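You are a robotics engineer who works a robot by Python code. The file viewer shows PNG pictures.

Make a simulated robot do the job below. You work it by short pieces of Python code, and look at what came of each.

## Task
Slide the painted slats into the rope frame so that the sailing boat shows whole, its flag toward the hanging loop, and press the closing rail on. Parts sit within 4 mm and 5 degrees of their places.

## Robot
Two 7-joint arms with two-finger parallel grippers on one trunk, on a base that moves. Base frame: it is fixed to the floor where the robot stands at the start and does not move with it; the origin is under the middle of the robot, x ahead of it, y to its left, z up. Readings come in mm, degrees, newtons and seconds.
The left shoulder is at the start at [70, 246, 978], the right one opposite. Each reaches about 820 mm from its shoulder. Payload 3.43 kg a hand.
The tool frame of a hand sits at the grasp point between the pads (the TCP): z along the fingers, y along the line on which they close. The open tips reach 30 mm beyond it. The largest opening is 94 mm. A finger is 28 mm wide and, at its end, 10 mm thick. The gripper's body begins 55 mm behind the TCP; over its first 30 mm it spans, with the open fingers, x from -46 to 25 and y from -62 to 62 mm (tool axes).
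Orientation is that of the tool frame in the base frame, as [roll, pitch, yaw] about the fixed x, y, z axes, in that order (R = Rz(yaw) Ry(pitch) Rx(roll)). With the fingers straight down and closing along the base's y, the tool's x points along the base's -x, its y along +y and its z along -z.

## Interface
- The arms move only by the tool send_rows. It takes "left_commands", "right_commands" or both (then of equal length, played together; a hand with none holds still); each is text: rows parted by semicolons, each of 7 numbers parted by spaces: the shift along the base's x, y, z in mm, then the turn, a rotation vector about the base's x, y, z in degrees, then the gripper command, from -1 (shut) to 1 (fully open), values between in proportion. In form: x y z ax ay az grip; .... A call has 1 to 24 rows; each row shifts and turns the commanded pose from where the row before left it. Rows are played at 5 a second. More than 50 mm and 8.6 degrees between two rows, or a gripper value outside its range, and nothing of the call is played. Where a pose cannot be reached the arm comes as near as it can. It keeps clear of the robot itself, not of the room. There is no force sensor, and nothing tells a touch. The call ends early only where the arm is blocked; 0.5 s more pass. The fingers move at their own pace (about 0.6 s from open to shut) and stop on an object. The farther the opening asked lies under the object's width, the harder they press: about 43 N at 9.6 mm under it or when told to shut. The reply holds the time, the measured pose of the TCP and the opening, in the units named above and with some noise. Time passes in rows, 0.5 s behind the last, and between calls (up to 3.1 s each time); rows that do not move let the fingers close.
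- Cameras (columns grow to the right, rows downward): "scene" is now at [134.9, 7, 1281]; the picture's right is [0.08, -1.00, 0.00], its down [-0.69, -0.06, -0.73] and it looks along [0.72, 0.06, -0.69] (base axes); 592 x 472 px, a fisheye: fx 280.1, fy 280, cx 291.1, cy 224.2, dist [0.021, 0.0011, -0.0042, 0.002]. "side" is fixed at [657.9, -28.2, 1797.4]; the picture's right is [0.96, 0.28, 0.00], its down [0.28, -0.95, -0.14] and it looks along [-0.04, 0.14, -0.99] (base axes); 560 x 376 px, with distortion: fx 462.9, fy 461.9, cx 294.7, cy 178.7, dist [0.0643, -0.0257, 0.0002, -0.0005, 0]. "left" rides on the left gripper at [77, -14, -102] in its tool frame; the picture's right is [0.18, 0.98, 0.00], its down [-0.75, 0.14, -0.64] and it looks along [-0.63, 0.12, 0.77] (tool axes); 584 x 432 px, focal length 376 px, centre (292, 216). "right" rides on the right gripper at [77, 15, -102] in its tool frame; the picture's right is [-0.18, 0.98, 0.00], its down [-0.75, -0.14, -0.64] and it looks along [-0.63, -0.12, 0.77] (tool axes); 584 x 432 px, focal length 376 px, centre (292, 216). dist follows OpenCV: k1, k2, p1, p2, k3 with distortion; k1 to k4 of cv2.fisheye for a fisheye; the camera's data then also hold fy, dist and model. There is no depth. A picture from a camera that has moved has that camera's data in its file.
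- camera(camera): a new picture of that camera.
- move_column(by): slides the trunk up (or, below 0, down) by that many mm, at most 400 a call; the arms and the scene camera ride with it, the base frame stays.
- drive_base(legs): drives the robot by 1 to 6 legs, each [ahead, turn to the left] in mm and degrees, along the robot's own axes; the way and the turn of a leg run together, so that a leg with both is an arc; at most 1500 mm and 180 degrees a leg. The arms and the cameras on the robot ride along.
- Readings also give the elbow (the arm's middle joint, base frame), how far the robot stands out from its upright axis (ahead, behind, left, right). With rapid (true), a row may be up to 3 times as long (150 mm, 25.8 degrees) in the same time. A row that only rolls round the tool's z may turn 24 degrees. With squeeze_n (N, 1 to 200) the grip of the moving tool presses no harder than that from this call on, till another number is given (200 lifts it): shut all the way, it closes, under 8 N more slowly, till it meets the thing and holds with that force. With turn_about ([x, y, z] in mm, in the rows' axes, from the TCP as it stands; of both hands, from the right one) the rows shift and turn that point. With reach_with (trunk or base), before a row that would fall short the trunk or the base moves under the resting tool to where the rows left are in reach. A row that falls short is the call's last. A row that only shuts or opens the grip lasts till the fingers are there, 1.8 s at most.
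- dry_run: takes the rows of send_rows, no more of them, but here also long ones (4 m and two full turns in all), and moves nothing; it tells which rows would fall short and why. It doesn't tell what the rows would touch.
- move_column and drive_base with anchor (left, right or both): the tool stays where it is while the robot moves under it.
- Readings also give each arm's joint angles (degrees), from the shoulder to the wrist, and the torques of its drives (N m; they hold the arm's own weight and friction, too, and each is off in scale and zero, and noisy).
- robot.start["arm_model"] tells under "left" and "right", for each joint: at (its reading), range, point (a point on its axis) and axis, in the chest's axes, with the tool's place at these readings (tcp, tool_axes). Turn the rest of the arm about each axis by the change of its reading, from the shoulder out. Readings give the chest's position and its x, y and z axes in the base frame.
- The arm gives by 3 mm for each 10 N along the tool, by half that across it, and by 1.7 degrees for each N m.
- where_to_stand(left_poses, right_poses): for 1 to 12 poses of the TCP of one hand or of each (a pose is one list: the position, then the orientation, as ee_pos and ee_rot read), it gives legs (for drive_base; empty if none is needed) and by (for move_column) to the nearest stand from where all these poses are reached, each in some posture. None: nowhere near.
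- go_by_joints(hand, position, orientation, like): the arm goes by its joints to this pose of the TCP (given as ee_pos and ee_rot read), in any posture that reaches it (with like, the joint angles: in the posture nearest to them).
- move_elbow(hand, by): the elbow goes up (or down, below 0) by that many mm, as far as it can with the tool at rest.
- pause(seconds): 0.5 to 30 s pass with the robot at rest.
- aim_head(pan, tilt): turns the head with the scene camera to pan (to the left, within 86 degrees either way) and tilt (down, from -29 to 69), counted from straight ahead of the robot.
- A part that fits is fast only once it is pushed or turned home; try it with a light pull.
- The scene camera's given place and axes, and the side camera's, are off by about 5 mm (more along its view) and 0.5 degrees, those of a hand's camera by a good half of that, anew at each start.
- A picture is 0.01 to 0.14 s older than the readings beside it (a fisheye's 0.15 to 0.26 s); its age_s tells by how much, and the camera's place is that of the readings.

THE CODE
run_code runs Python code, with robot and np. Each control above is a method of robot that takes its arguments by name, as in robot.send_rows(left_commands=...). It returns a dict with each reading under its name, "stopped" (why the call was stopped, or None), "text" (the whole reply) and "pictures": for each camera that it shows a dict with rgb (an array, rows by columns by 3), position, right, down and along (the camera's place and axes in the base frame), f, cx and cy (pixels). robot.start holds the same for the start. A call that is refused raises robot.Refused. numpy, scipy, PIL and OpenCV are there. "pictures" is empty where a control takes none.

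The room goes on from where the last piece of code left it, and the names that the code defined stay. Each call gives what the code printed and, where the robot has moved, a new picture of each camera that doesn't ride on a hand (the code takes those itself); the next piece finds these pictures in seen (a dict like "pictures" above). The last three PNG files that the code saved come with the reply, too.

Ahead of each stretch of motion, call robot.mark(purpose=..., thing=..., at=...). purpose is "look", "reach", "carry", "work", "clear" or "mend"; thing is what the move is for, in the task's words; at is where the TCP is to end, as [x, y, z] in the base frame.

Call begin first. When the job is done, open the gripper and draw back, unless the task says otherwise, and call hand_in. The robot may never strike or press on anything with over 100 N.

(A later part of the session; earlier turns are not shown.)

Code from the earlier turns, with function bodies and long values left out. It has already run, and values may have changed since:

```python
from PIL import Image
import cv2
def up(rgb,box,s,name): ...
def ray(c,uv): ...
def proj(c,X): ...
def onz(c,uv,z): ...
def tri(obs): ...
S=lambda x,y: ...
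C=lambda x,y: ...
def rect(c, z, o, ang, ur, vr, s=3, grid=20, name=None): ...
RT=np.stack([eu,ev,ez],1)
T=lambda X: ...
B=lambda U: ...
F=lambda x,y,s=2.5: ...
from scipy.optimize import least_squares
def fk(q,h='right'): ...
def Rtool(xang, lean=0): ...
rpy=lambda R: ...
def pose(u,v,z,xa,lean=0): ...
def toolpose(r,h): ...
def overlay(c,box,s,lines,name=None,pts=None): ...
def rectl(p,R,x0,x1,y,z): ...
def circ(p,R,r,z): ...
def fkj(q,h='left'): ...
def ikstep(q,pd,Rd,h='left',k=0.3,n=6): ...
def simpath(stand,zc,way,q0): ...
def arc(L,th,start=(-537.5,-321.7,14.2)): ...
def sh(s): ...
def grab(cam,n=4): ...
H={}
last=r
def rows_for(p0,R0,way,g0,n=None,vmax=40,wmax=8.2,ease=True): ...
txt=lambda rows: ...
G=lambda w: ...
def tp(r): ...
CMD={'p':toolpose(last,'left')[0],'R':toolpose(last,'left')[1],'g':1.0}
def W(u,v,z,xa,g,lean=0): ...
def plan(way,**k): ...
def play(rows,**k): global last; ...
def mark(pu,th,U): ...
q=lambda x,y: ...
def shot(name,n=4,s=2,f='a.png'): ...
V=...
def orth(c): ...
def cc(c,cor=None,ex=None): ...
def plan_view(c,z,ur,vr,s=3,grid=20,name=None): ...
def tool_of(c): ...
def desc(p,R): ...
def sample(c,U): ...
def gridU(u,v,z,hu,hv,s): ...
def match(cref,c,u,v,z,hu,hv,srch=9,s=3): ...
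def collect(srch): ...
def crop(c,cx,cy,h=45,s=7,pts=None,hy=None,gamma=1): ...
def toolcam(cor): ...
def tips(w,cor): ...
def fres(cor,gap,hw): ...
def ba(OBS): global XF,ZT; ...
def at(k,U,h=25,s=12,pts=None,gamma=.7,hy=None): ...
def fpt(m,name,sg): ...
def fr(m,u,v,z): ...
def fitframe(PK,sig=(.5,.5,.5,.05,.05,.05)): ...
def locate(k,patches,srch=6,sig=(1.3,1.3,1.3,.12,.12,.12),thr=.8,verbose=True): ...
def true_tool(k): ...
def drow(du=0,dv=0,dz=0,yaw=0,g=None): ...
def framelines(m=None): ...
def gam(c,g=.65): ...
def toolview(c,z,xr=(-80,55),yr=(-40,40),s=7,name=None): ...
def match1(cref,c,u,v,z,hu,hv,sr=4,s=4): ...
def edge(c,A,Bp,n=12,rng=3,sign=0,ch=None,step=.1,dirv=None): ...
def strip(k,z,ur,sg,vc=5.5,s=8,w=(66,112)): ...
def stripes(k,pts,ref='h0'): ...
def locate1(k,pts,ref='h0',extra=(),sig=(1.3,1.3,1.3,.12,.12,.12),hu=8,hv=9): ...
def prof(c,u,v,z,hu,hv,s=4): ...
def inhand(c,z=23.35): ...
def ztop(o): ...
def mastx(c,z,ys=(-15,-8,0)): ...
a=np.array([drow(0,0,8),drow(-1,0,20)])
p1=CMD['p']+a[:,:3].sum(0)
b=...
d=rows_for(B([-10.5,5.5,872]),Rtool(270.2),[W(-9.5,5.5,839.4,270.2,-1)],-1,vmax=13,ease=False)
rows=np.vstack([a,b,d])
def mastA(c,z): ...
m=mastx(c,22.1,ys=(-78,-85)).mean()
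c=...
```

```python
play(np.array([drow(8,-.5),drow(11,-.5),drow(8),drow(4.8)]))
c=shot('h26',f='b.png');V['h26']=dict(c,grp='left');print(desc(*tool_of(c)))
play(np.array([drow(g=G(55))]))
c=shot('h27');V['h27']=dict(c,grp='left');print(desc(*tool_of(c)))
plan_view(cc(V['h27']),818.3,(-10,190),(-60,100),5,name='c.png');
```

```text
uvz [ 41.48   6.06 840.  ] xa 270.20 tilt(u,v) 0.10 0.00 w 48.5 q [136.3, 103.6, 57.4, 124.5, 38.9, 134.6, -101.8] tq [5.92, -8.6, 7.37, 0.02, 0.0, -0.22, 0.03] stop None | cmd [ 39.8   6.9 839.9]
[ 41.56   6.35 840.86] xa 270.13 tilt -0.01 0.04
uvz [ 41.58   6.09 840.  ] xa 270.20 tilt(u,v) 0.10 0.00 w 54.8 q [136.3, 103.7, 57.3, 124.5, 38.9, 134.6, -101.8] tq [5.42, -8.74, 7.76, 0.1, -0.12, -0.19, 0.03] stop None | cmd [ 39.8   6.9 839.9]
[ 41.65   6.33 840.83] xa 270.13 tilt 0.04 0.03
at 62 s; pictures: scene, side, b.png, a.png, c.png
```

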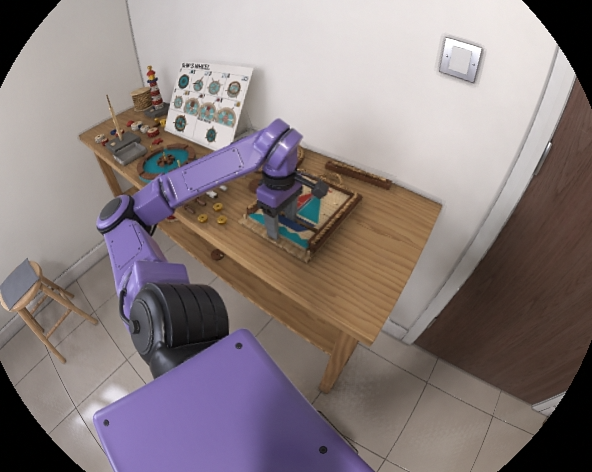

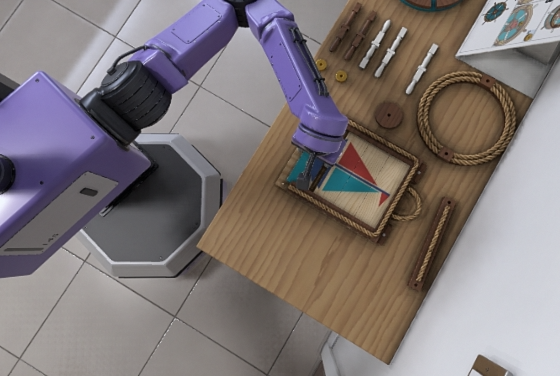

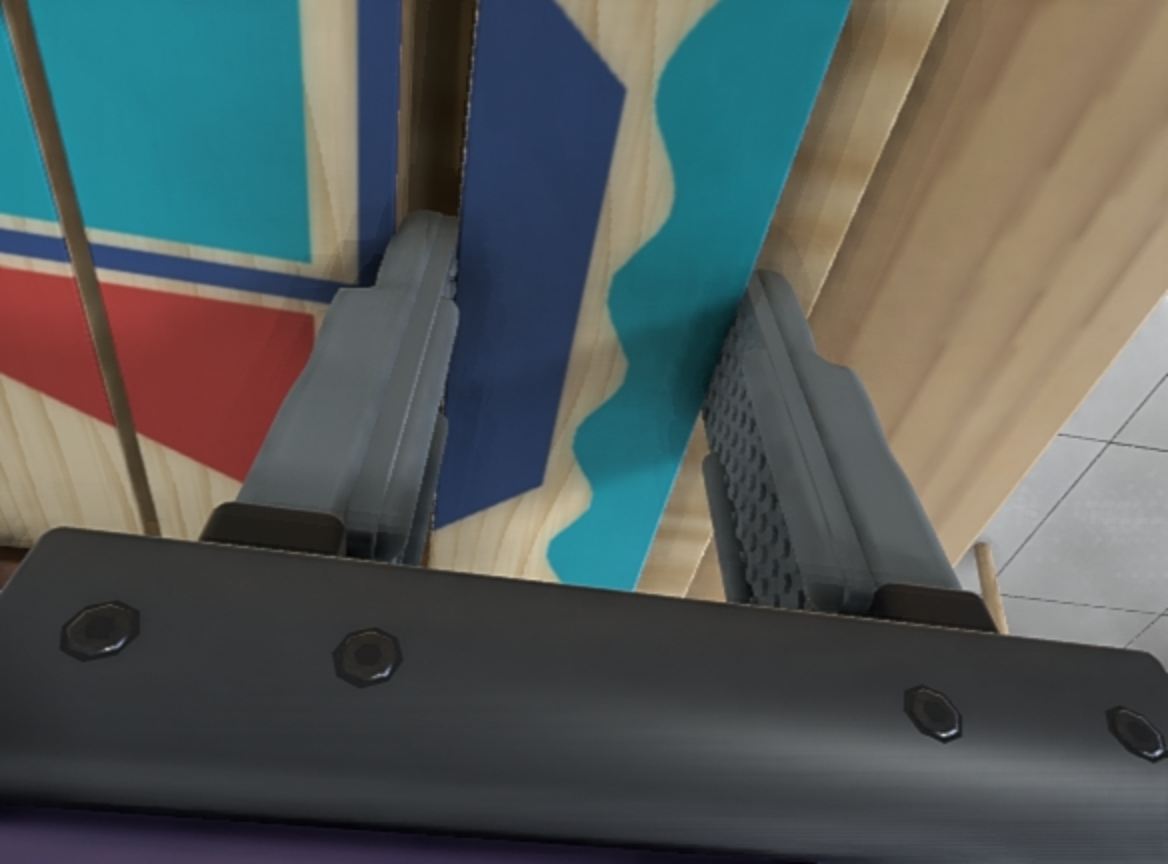

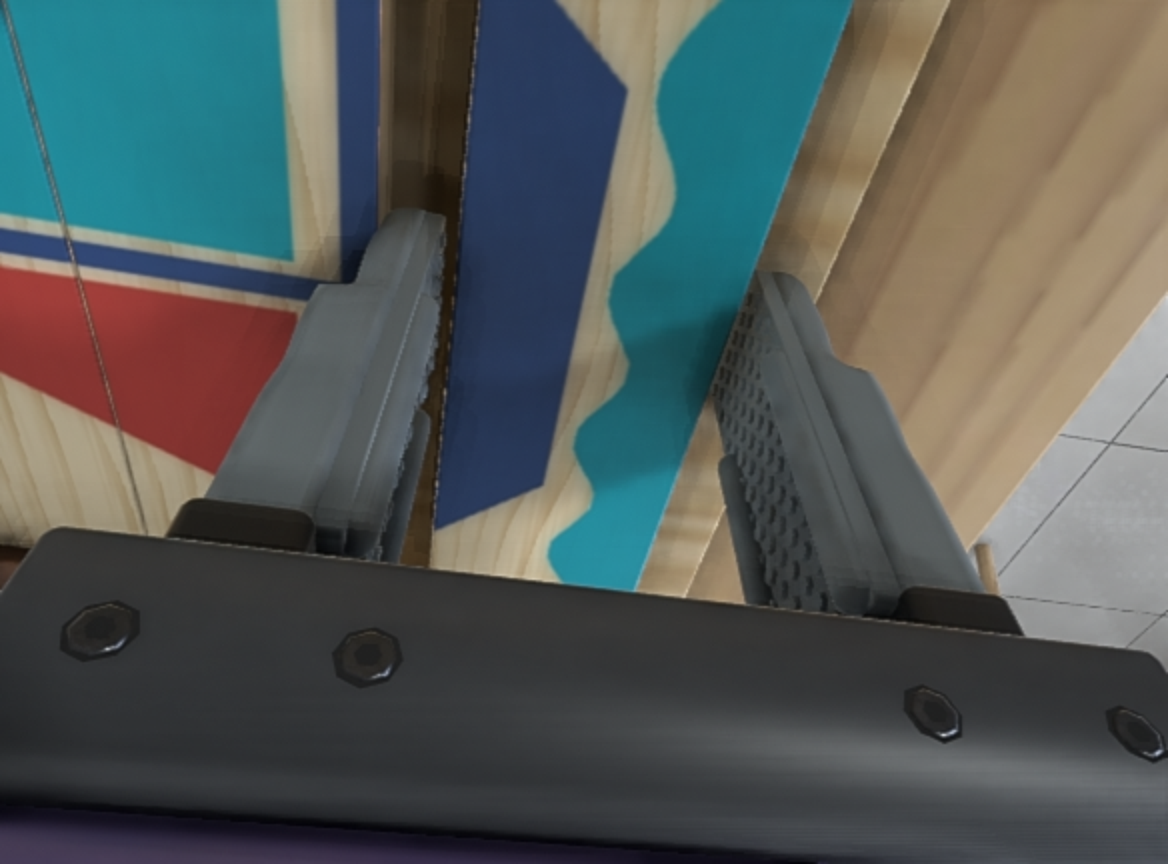

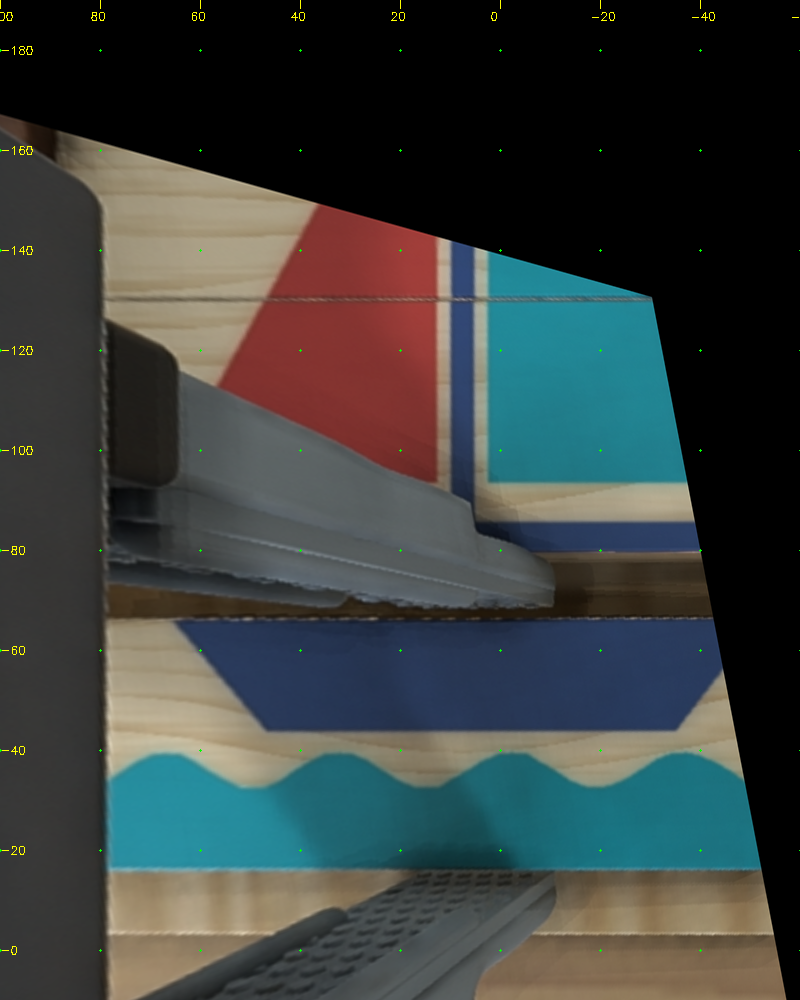

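```python
mark('reach','painted slat with the hull',[0,7,840])
play(np.array([drow(0,0,9),drow(-1,0,9),drow(-14,0,2,g=G(30)),drow(-17,0,-1,g=G(8)),drow(-8,0,-5,g=-1),drow(-1,0,-9,g=-1),drow(0,0,-5.2,g=-1)]))
c=shot('h28',f='b.png');V['h28']=dict(c,grp='left');print(desc(*tool_of(c)))
p,R=toolpose(last,'left')
if T(p)[2]<842 and last['left_grip_width']<3:
    mark('work','painted slat with the hull',[20,7,840])
    play(np.array([drow(6),drow(7),drow(5),drow(3.4)]))
    c=shot('h29');V['h29']=dict(c,grp='left');print(desc(*tool_of(c)))
    plan_view(cc(V['h29']),818.3,(-10,150),(-60,100),5,name='c.png');
```

```text
uvz [ -0.57   5.53 839.8 ] xa 270.20 tilt(u,v) 0.20 -0.10 w 0.3 q [132.5, 111.6, 63.6, 133.2, 33.4, 141.9, -106.0] tq [3.44, -7.71, 6.64, 0.32, 0.01, -0.09, 0.06] stop None | cmd [ -1.2   6.9 839.7]
[ -1.66   4.62 839.85] xa 270.16 tilt 0.14 -0.09
uvz [ 20.57   6.75 840.  ] xa 270.20 tilt(u,v) 0.10 -0.10 w 0.3 q [134.8, 107.6, 60.1, 128.7, 35.8, 138.5, -104.0] tq [5.72, -9.77, 7.53, -0.43, -0.14, -0.48, 0.09] stop None | cmd [ 20.2   6.9 839.7]
[ 19.35   4.92 839.74] xa 270.21 tilt -0.04 -0.05
at 65 s; pictures: scene, side, b.png, a.png, c.png
```

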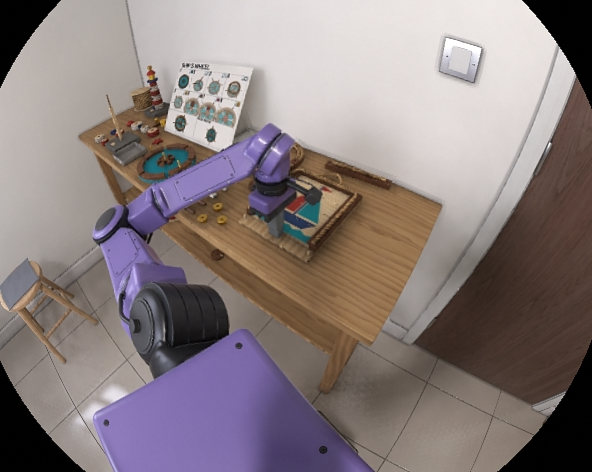

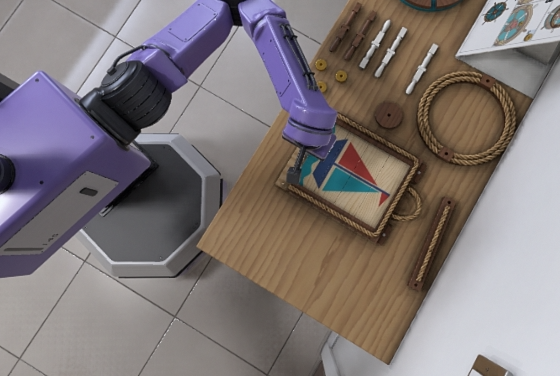

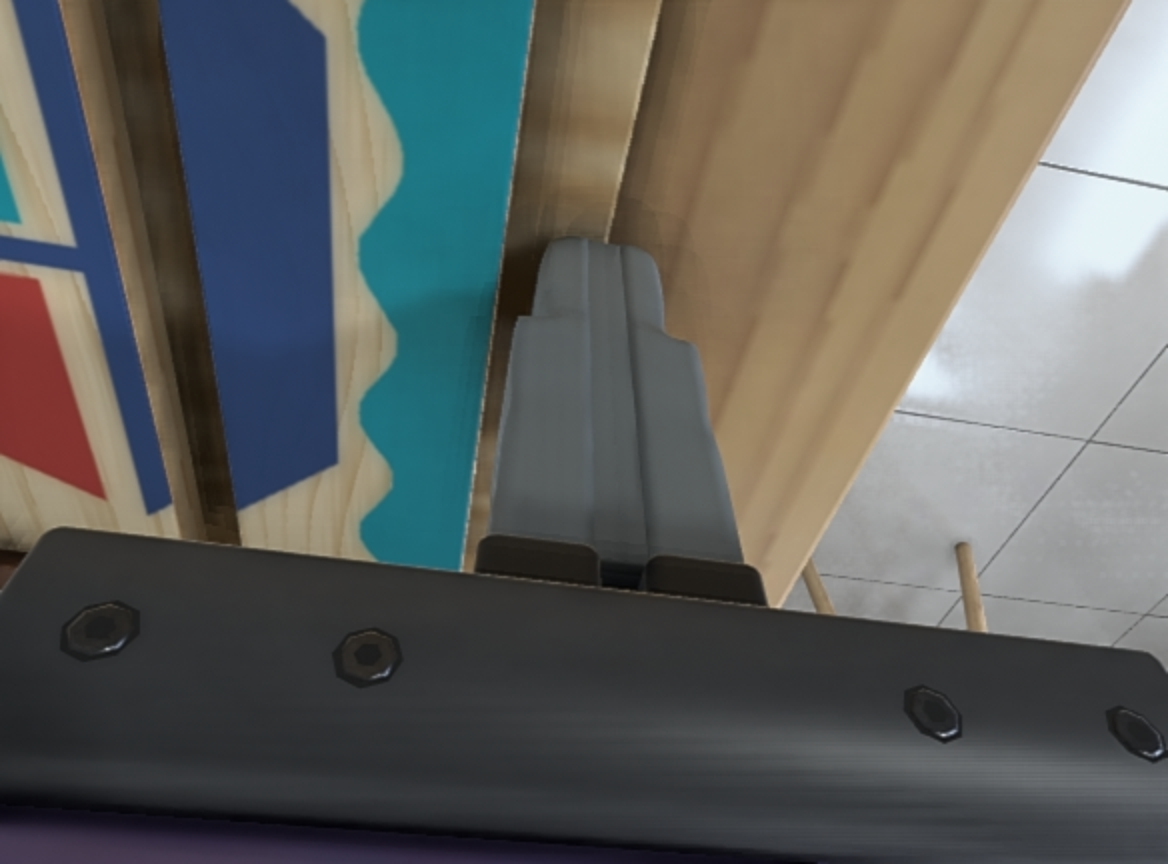

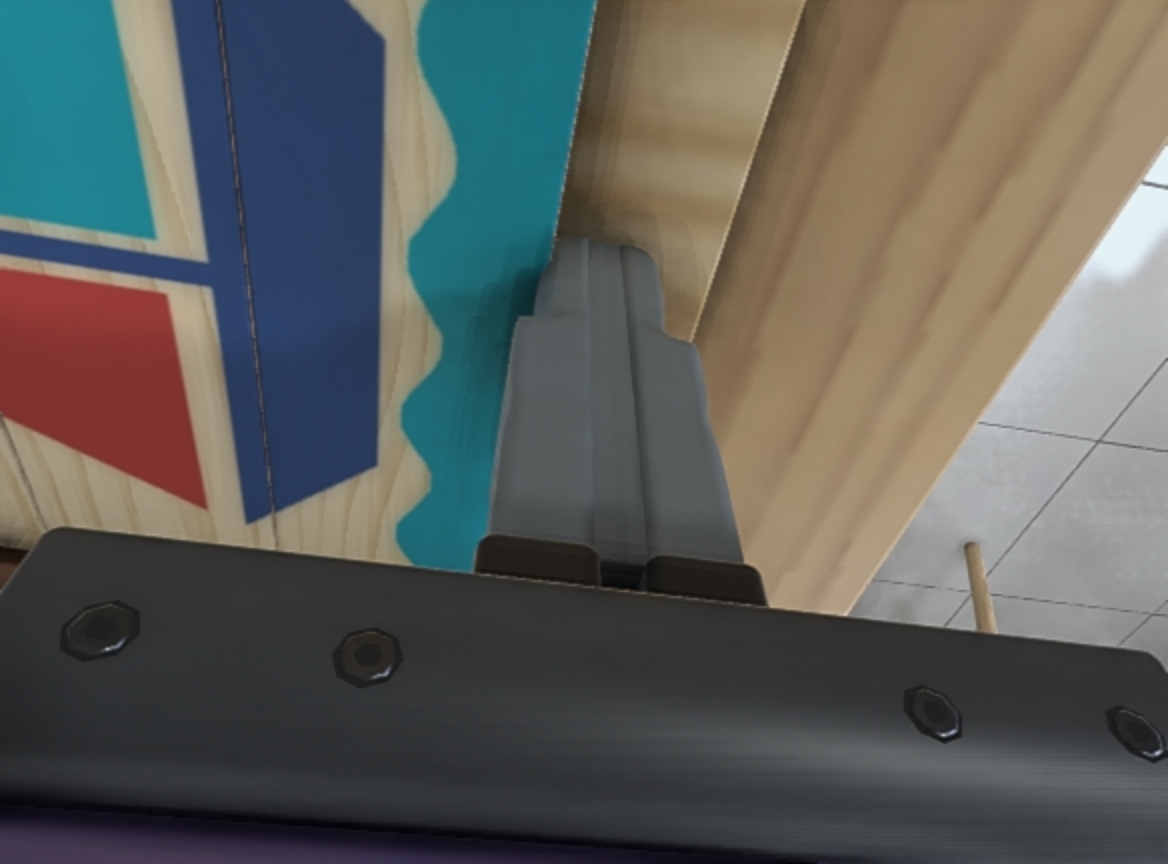

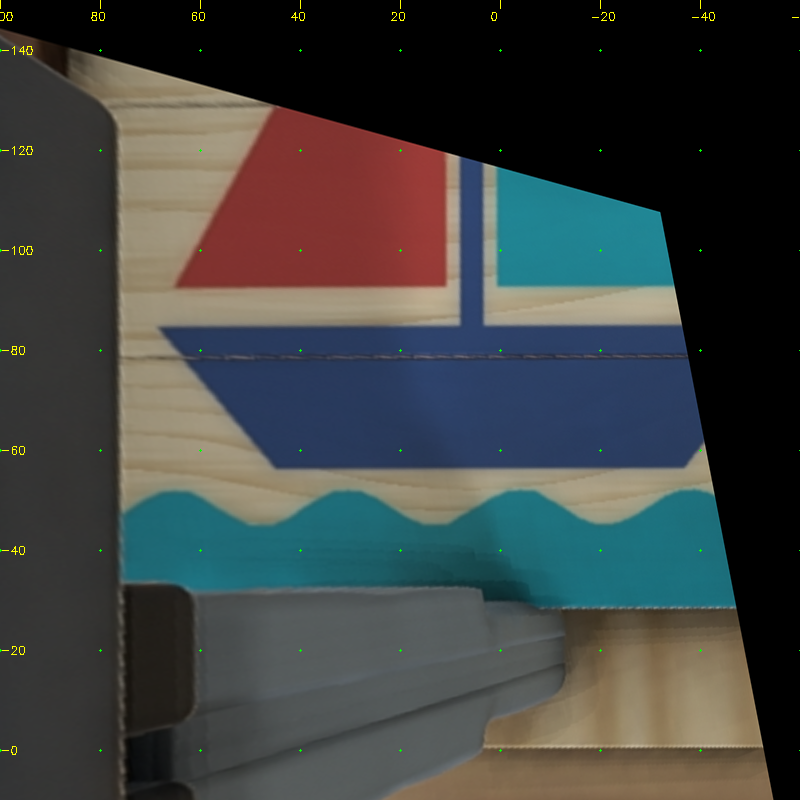

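```python
mark('clear','painted slat with the hull',[22,7,876])
play(np.array([drow(-2,0,4),drow(0,0,14),drow(2,0,12,g=G(30)),drow(3,0,6,g=G(46))]))
c=shot('h30',n=8);V['h30']=dict(c,grp='left');print(desc(*tool_of(c)))
overlay(gam(cc(V['h30'])),(240,210,380,300),8,framelines(),'b.png');
plan_view(cc(V['h30']),818.3,(-20,150),(-50,120),5,name='c.png');
```

```text
uvz [ 25.06   6.96 877.3 ] xa 270.20 tilt(u,v) 0.20 -0.10 w 46.0 q [134.4, 103.9, 66.2, 126.5, 35.9, 145.2, -107.9] tq [4.69, -9.16, 7.3, -0.52, -0.03, 0.06, 0.0] stop None | cmd [ 23.2   6.9 875.7]
[ 23.2    4.77 877.41] xa 270.06 tilt 0.04 -0.13
at 66 s; pictures: scene, side, a.png, b.png, c.png
```

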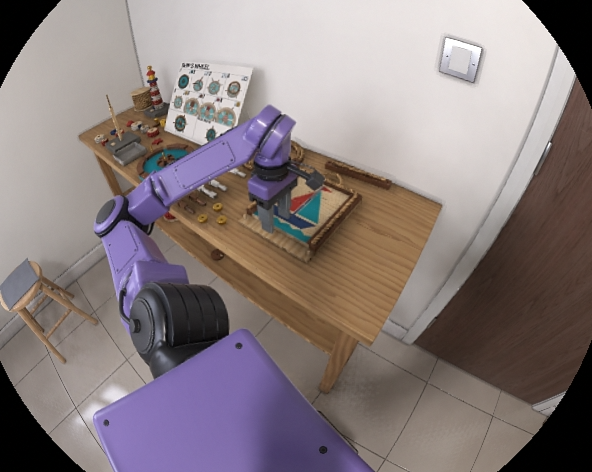

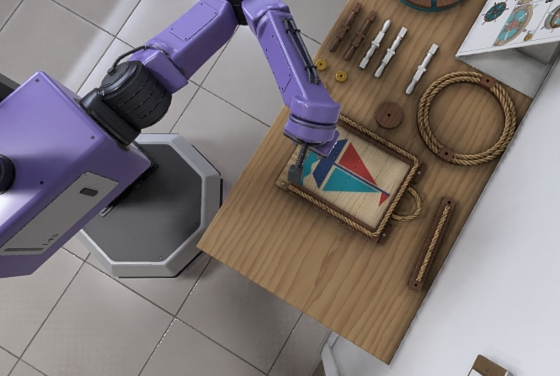

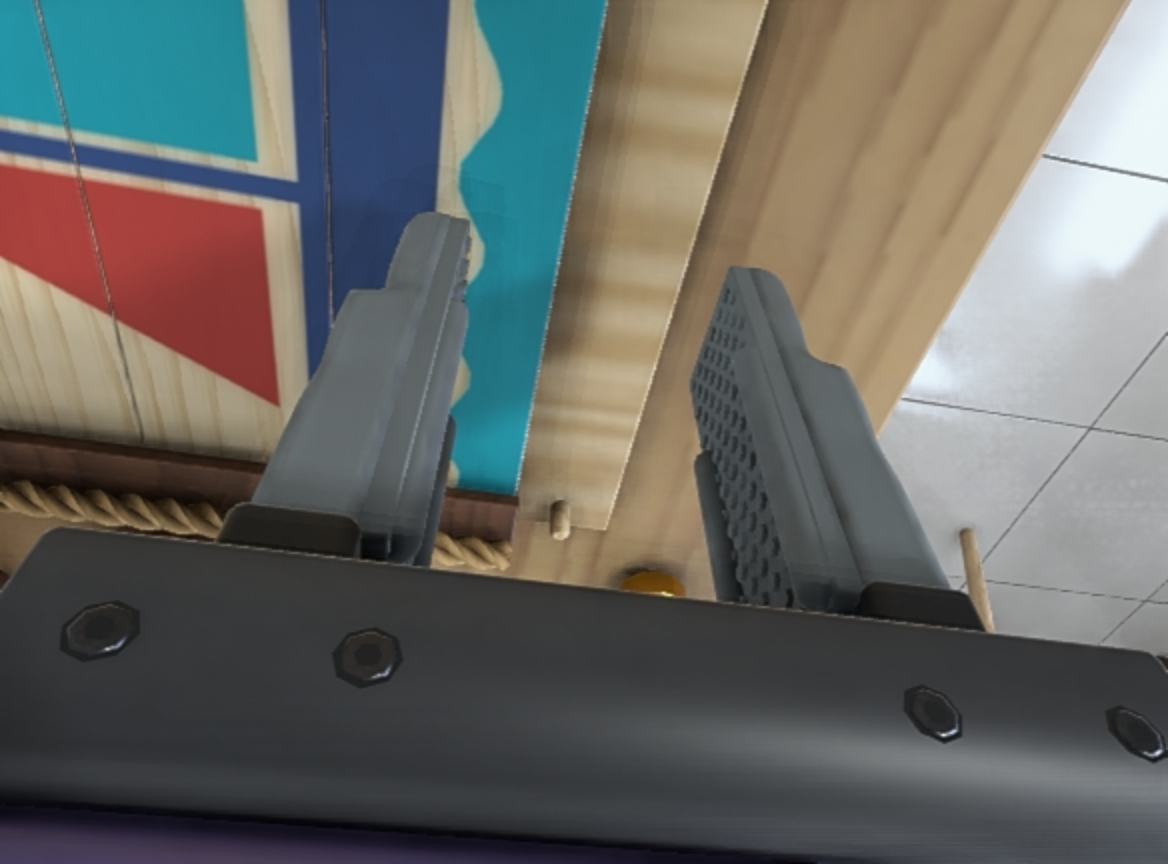

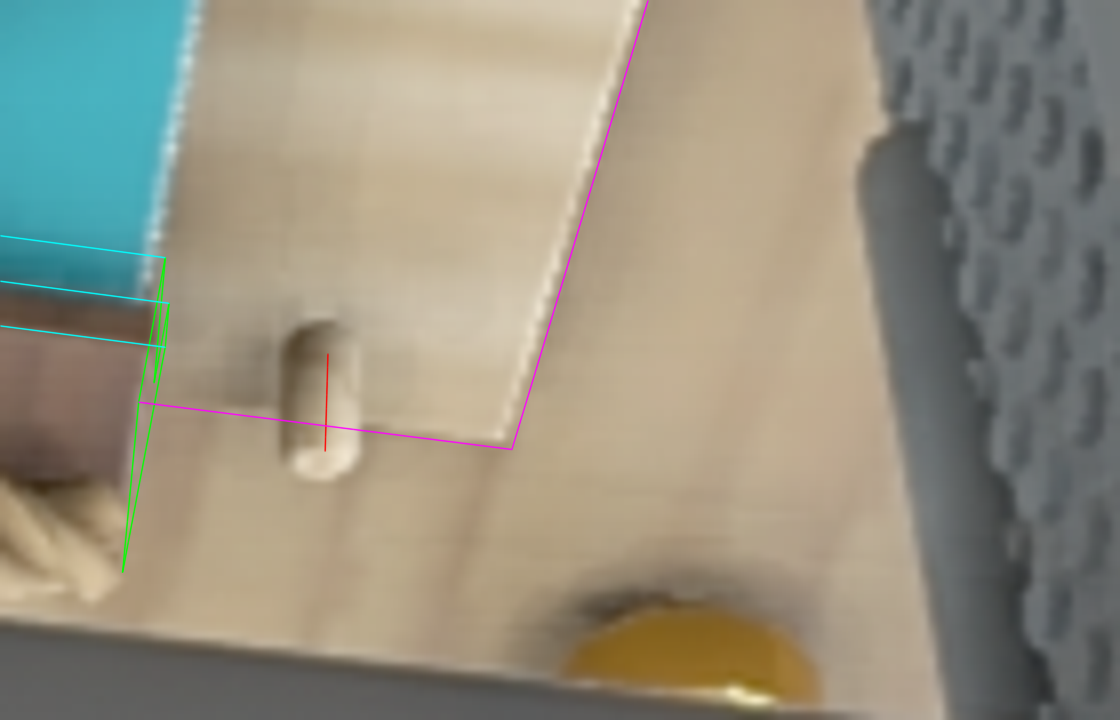

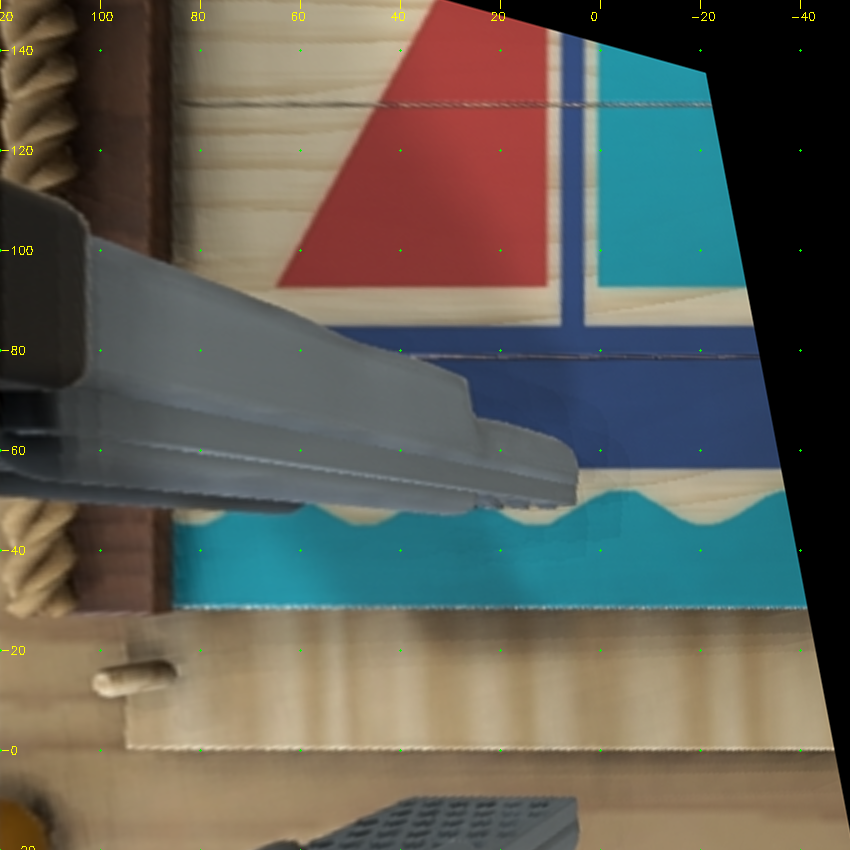

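```python
sc=grab('scene',6);V['sc30']=dict(sc,grp='scene',ex=V['scene1']['ex'])
up(sc['rgb'],(430,25,495,90),10,'a.png')
Z=lambda x0,y0,s:(lambda x,y:(x0+(x+.5)/s-.5,y0+(y+.5)/s-.5))
a0=Z(335,15,12);b0=Z(450,335,12)
for nm,pa,pb in(('BL',(193,535),(345,235)),('TL',(212,190),(688,432)),('screw',(240,372),(447,415))):
    X,e=tri([(cc(V['scene0']),a0(*pa)),(cc(V['side0']),b0(*pb))]);print(nm,T(X),e)
print('table far edge h9',T(onz(cc(V['h9']),[F(1160,180,2),F(955,437,2)],798.3)))
print('table far edge h10',T(onz(cc(V['h10']),[F(1160,440,2),F(995,598,2)],798.3)))
ims=[plan_view(cc(V['side0']),z,(315,395),(-150,80),5,10) for z in(816,)]+[plan_view(cc(V['sc30']),816,(315,395),(-150,80),5,10)]
Image.fromarray(np.vstack(ims)).save('b.png')
Image.fromarray(np.hstack([at('h9',[350,-135,808],40,7,hy=30),at('h0',[355,-125,808],40,7,hy=30)])).save('c.png')
```

```text
BL [ 384.57 -184.81 1151.01] [0.1, 0.1]
TL [ 385.09 -183.98 1232.13] [0.2, 0.2]
screw [ 383.92 -194.   1190.8 ] [1.2, 1.2]
table far edge h9 [[ 391.2  -159.73  798.3 ]
 [ 389.44 -246.36  798.3 ]]
table far edge h10 [[ 391.23 -202.49  798.3 ]
 [ 389.06 -262.89  798.3 ]]
at 66 s; pictures: a.png, b.png, c.png
```

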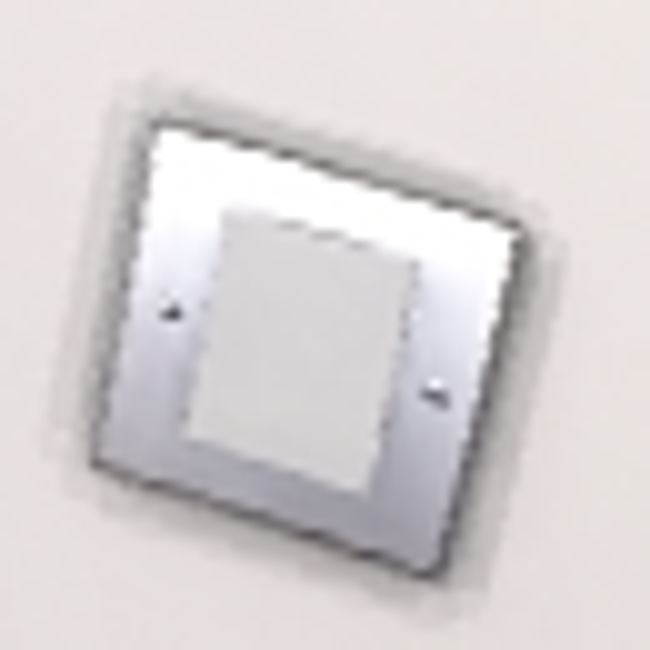

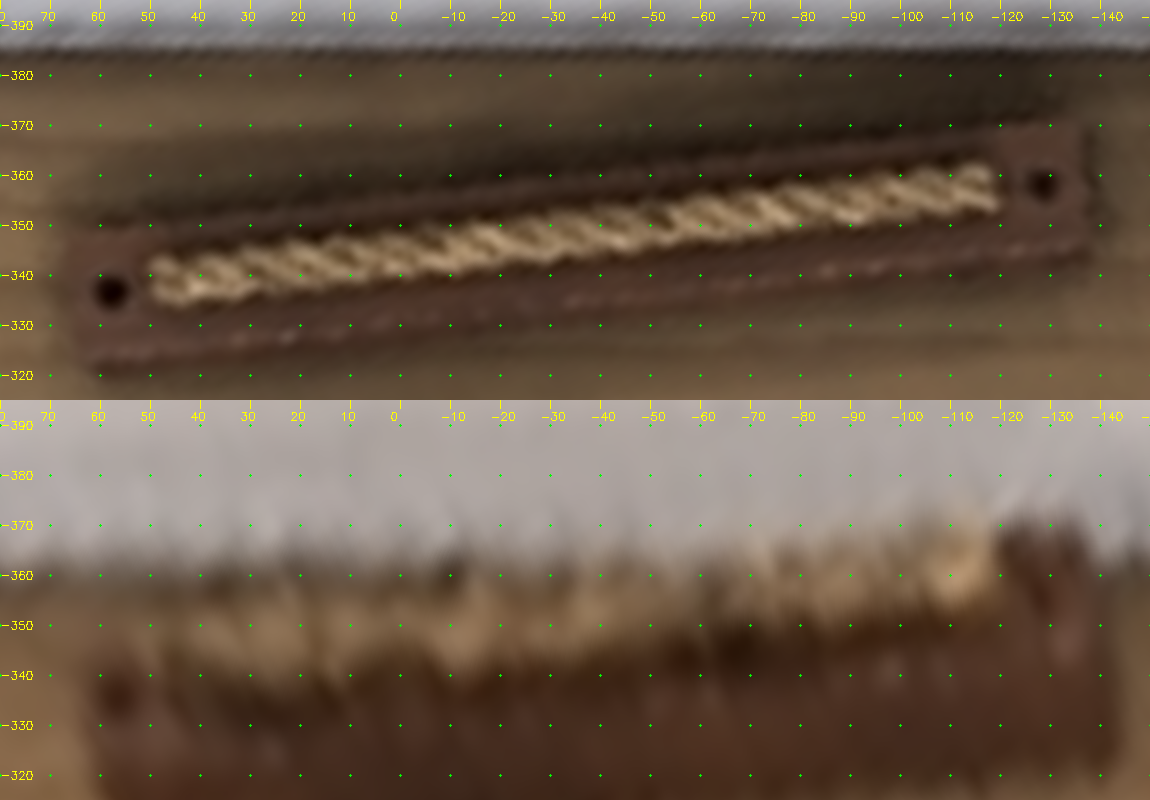

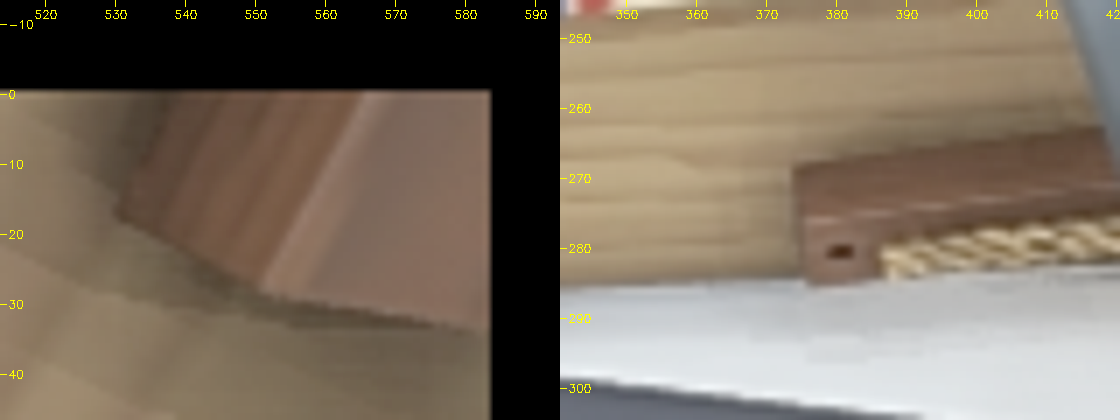

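```python
RY=6.5
def railpose(u,v,ztip,lean,g,yaw=RY):
    R=Rtool(270+yaw,lean);return (B([u,v,ztip])-30*R[:,2],R,g)
hov=railpose(344,-36,853,9,G(43))
print(T(hov[0]),T(hov[0]+hov[1]@np.array([25,-48,-55])),T(hov[0]+hov[1]@np.array([95,-35,-90])),T(hov[0]+hov[1]@np.array([0,-55,-190])))
rows=plan([W(70,0,892,271,G(45),1),W(295,-31,895,275.6,G(43),8),hov],vmax=34)
pre=railpose(344.5,-36,806.6,9,G(43));fin=railpose(327,-38,811,0,G(34))
ext=rows_for(hov[0],hov[1],[pre,fin,W(300,-38,880,275,-1)],G(43),vmax=25,wmax=5)
print(len(rows),len(ext));d=robot.dry_run(left_commands=txt(np.vstack([rows,ext])))['text'];print(d)
```

```text
[339.34 -36.53 882.63] [380.72 -56.98 944.46] [ 370.45 -128.6   977.  ] [ 363.78  -33.75 1078.9 ]
11 7
every row is in reach
at 66 s; pictures: scene, side
```

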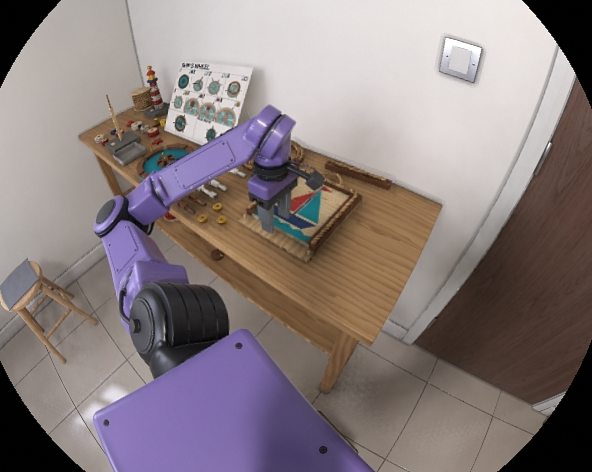

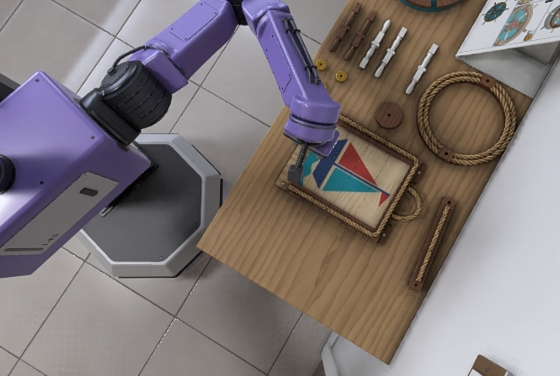

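```python
mark('reach','closing rail',[340,-36,836])
near=railpose(330,-35,857,9,G(43))
a=plan([W(70,0,892,271,G(45),1),W(285,-30,895,275.6,G(43),8),near],vmax=34,ease=False)
a=np.vstack([a[:1]*[.4,.4,.4,.4,.4,.4,1],a[:1]*[.6,.6,.6,.6,.6,.6,1],a[1:]])
b=rows_for(near[0],near[1],[hov],G(43),n=2,ease=False)
play(np.vstack([a,b]))
c=shot('h31',n=8);V['h31']=dict(c,grp='left');print(desc(*tool_of(c)))
plan_view(cc(V['h31']),816.3,(310,400),(-100,80),6,10,name='b.png');
```

```text
uvz [340.5  -36.28 883.7 ] xa 276.20 tilt(u,v) 8.89 1.16 w 43.7 q [110.8, 40.3, 60.4, 42.1, 78.4, 99.9, -102.0] tq [17.35, -3.34, 5.36, -3.05, -0.07, -0.26, 0.08] stop None | cmd [339.34 -36.53 882.63]
[339.39 -37.61 885.41] xa 276.16 tilt 8.78 1.03
at 69 s; pictures: scene, side, a.png, b.png
```

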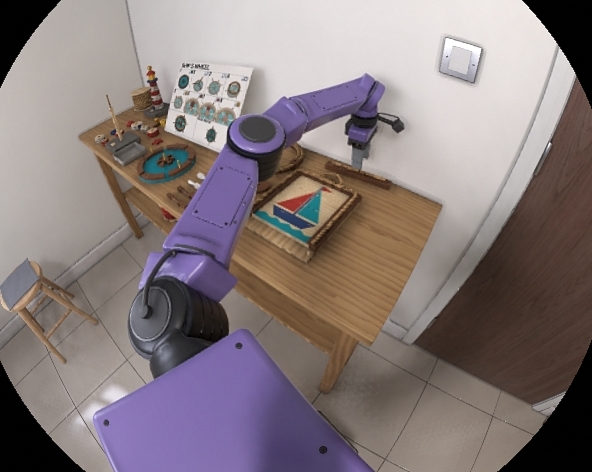

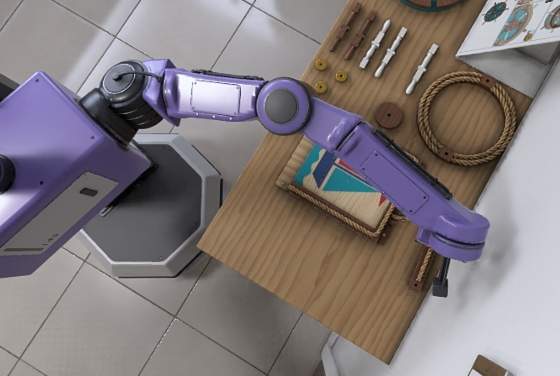

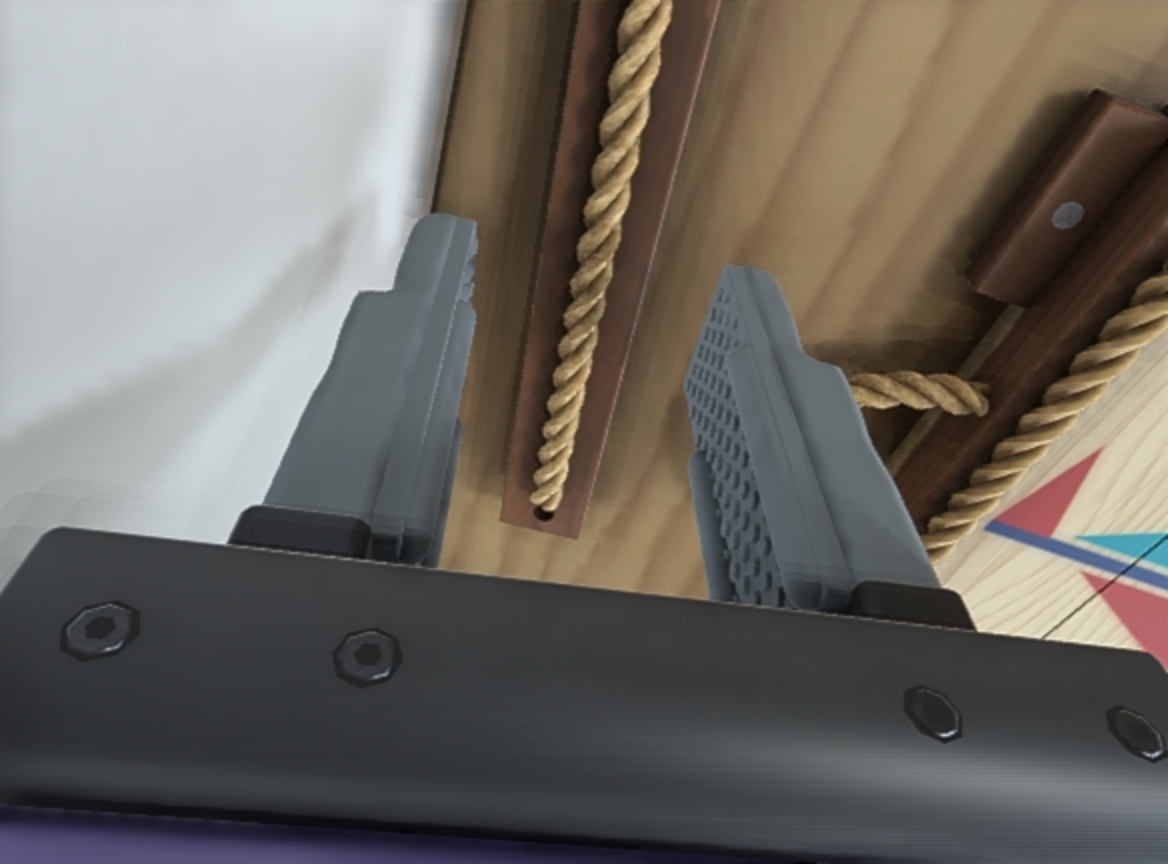

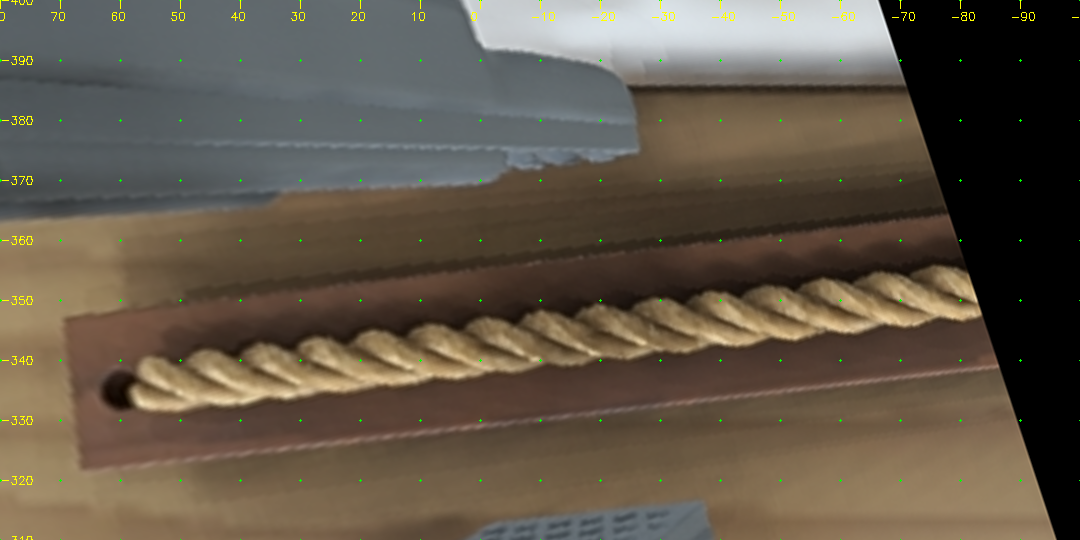

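```python
def height(k,pb,pt,z0):
    c=cc(V[k]);X=onz(c,pb,z0)[0];s=least_squares(lambda h:(proj(c,X+[0,0,h[0]])[0]-pt),[15.]);return T(X),s.x[0],s.fun
Image.fromarray(np.vstack([np.hstack([crop(V['h9'],555,22,28,11,hy=22,gamma=.7),crop(V['h0'],385,275,20,15,hy=16,gamma=.7)[:484].repeat(1,0) if False else np.pad(crop(V['h0'],385,275,20,15,hy=16,gamma=.7),((0,4),(0,0),(0,0)))]),
  np.pad(np.hstack([crop(V['h31'],271,255,28,11,hy=22,gamma=.7),crop(V['h1'],315,248,27,11,hy=22,gamma=.7)]),((0,0),(0,6),(0,0)))])).save('a.png')
print(height('h9',(530.3,17.3),(550.7,28.2),798.3))
print(height('h0',(373.8,268.8),(375.2,276.3),798.3))
print(height('h1',(312.8,236.8),(313.3,253.5),806.3))
```

```text
(array([ 346.32, -138.32,  798.3 ]), np.float64(17.11477422408613), array([ 0.41, -0.84]))
(array([ 347.98, -137.5 ,  798.3 ]), np.float64(16.329433771850773), array([ 0.29, -0.07]))
(array([ 27.69, -95.77, 806.3 ]), np.float64(17.048027606996747), array([ 0.5 , -0.03]))
at 69 s; pictures: a.png
```

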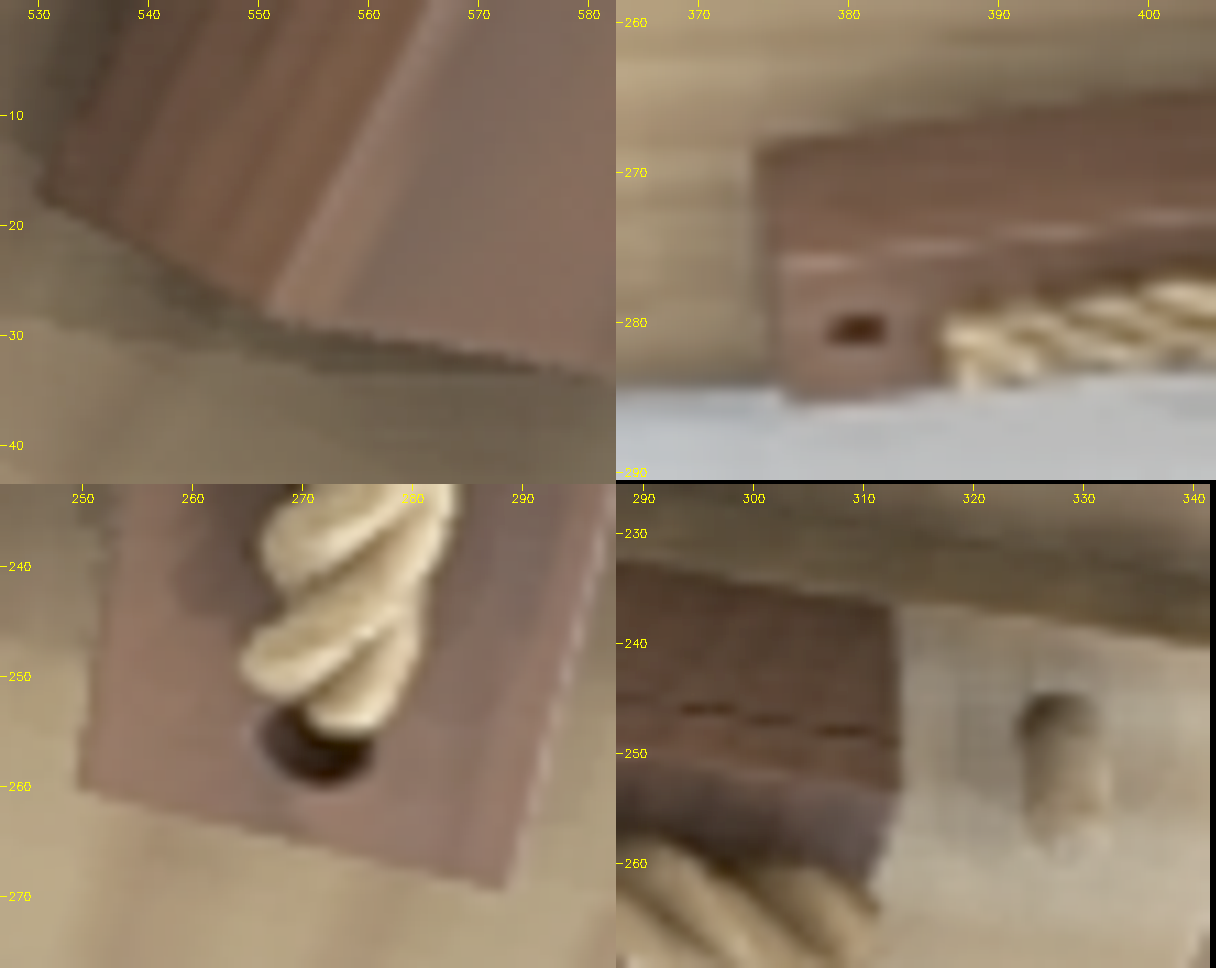

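```python
sd=grab('side',4);V['sd31']=dict(sd,grp='side',ex=V['side0']['ex'])
p,R=toolpose(last,'left');wc=T(p-190*R[:,2]);print('wrist centre',wc)
im=plan_view(cc(V['sd31']),wc[2],(200,420),(-170,80),4,20)
cv2.circle(im,(int((80-wc[1])*4),int((420-wc[0])*4)),200,(255,0,0),1);Image.fromarray(im).save('a.png')
```

```text
wrist centre [ 311.03  -40.14 1071.36]
at 69 s; pictures: a.png
```

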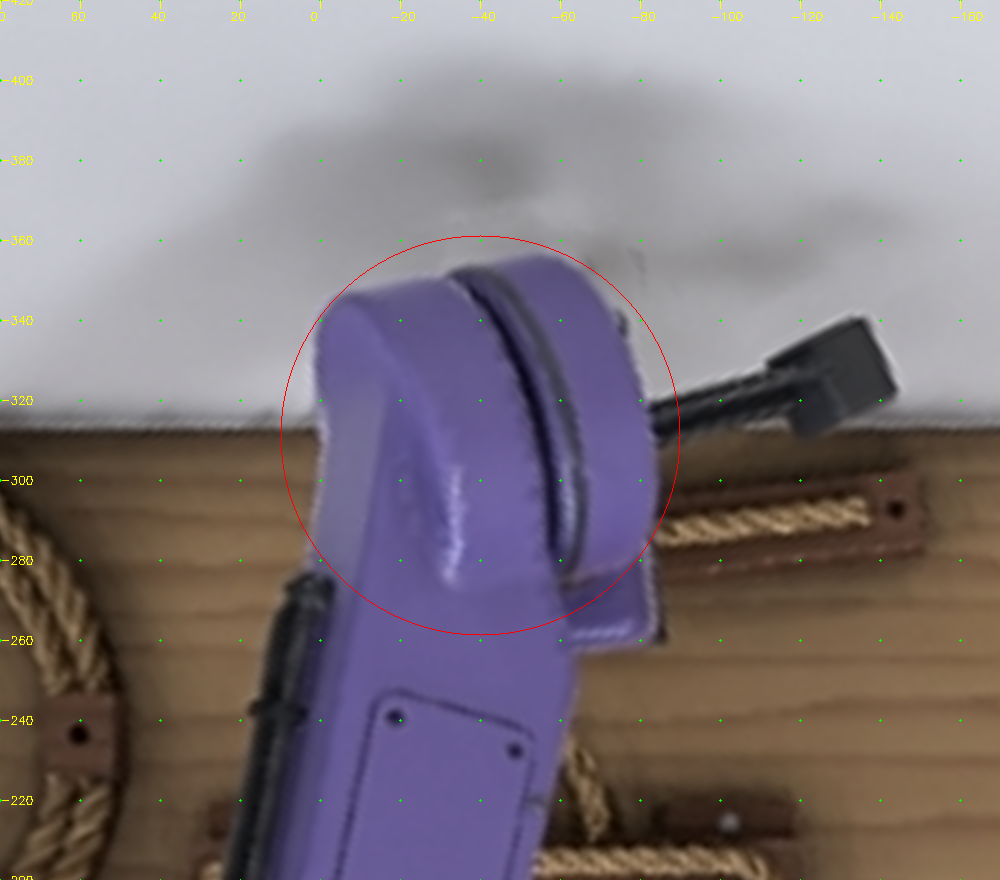

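```python
pre=railpose(344.5,-34.3,807.6,9,G(43));mid=railpose(336,-35.2,809.8,4.5,G(35));fin=railpose(327.5,-36.2,812.0,0,G(30))
a=plan([pre],vmax=16)
b=rows_for(pre[0],pre[1],[mid,fin],G(43),n=6)
rows=np.vstack([a,b]);d=robot.dry_run(left_commands=txt(rows))['text'];print(d)
if 'every row' in d:
    play(rows)
    c=shot('h32',n=8);V['h32']=dict(c,grp='left');print(desc(*tool_of(c)))
    toolview(c,25.5,name='b.png')
```

```text
every row is in reach
uvz [328.55 -36.73 841.8 ] xa 276.20 tilt(u,v) -0.10 -0.01 w 30.6 q [104.2, 34.9, 58.7, 31.2, 81.3, 107.4, -110.9] tq [17.15, -2.84, 3.92, -4.03, 0.05, 0.05, -0.01] stop None | cmd [327.5 -36.2 842. ]
[327.83 -36.7  842.5 ] xa 276.29 tilt -0.10 0.12
at 72 s; pictures: scene, side, a.png, b.png
```

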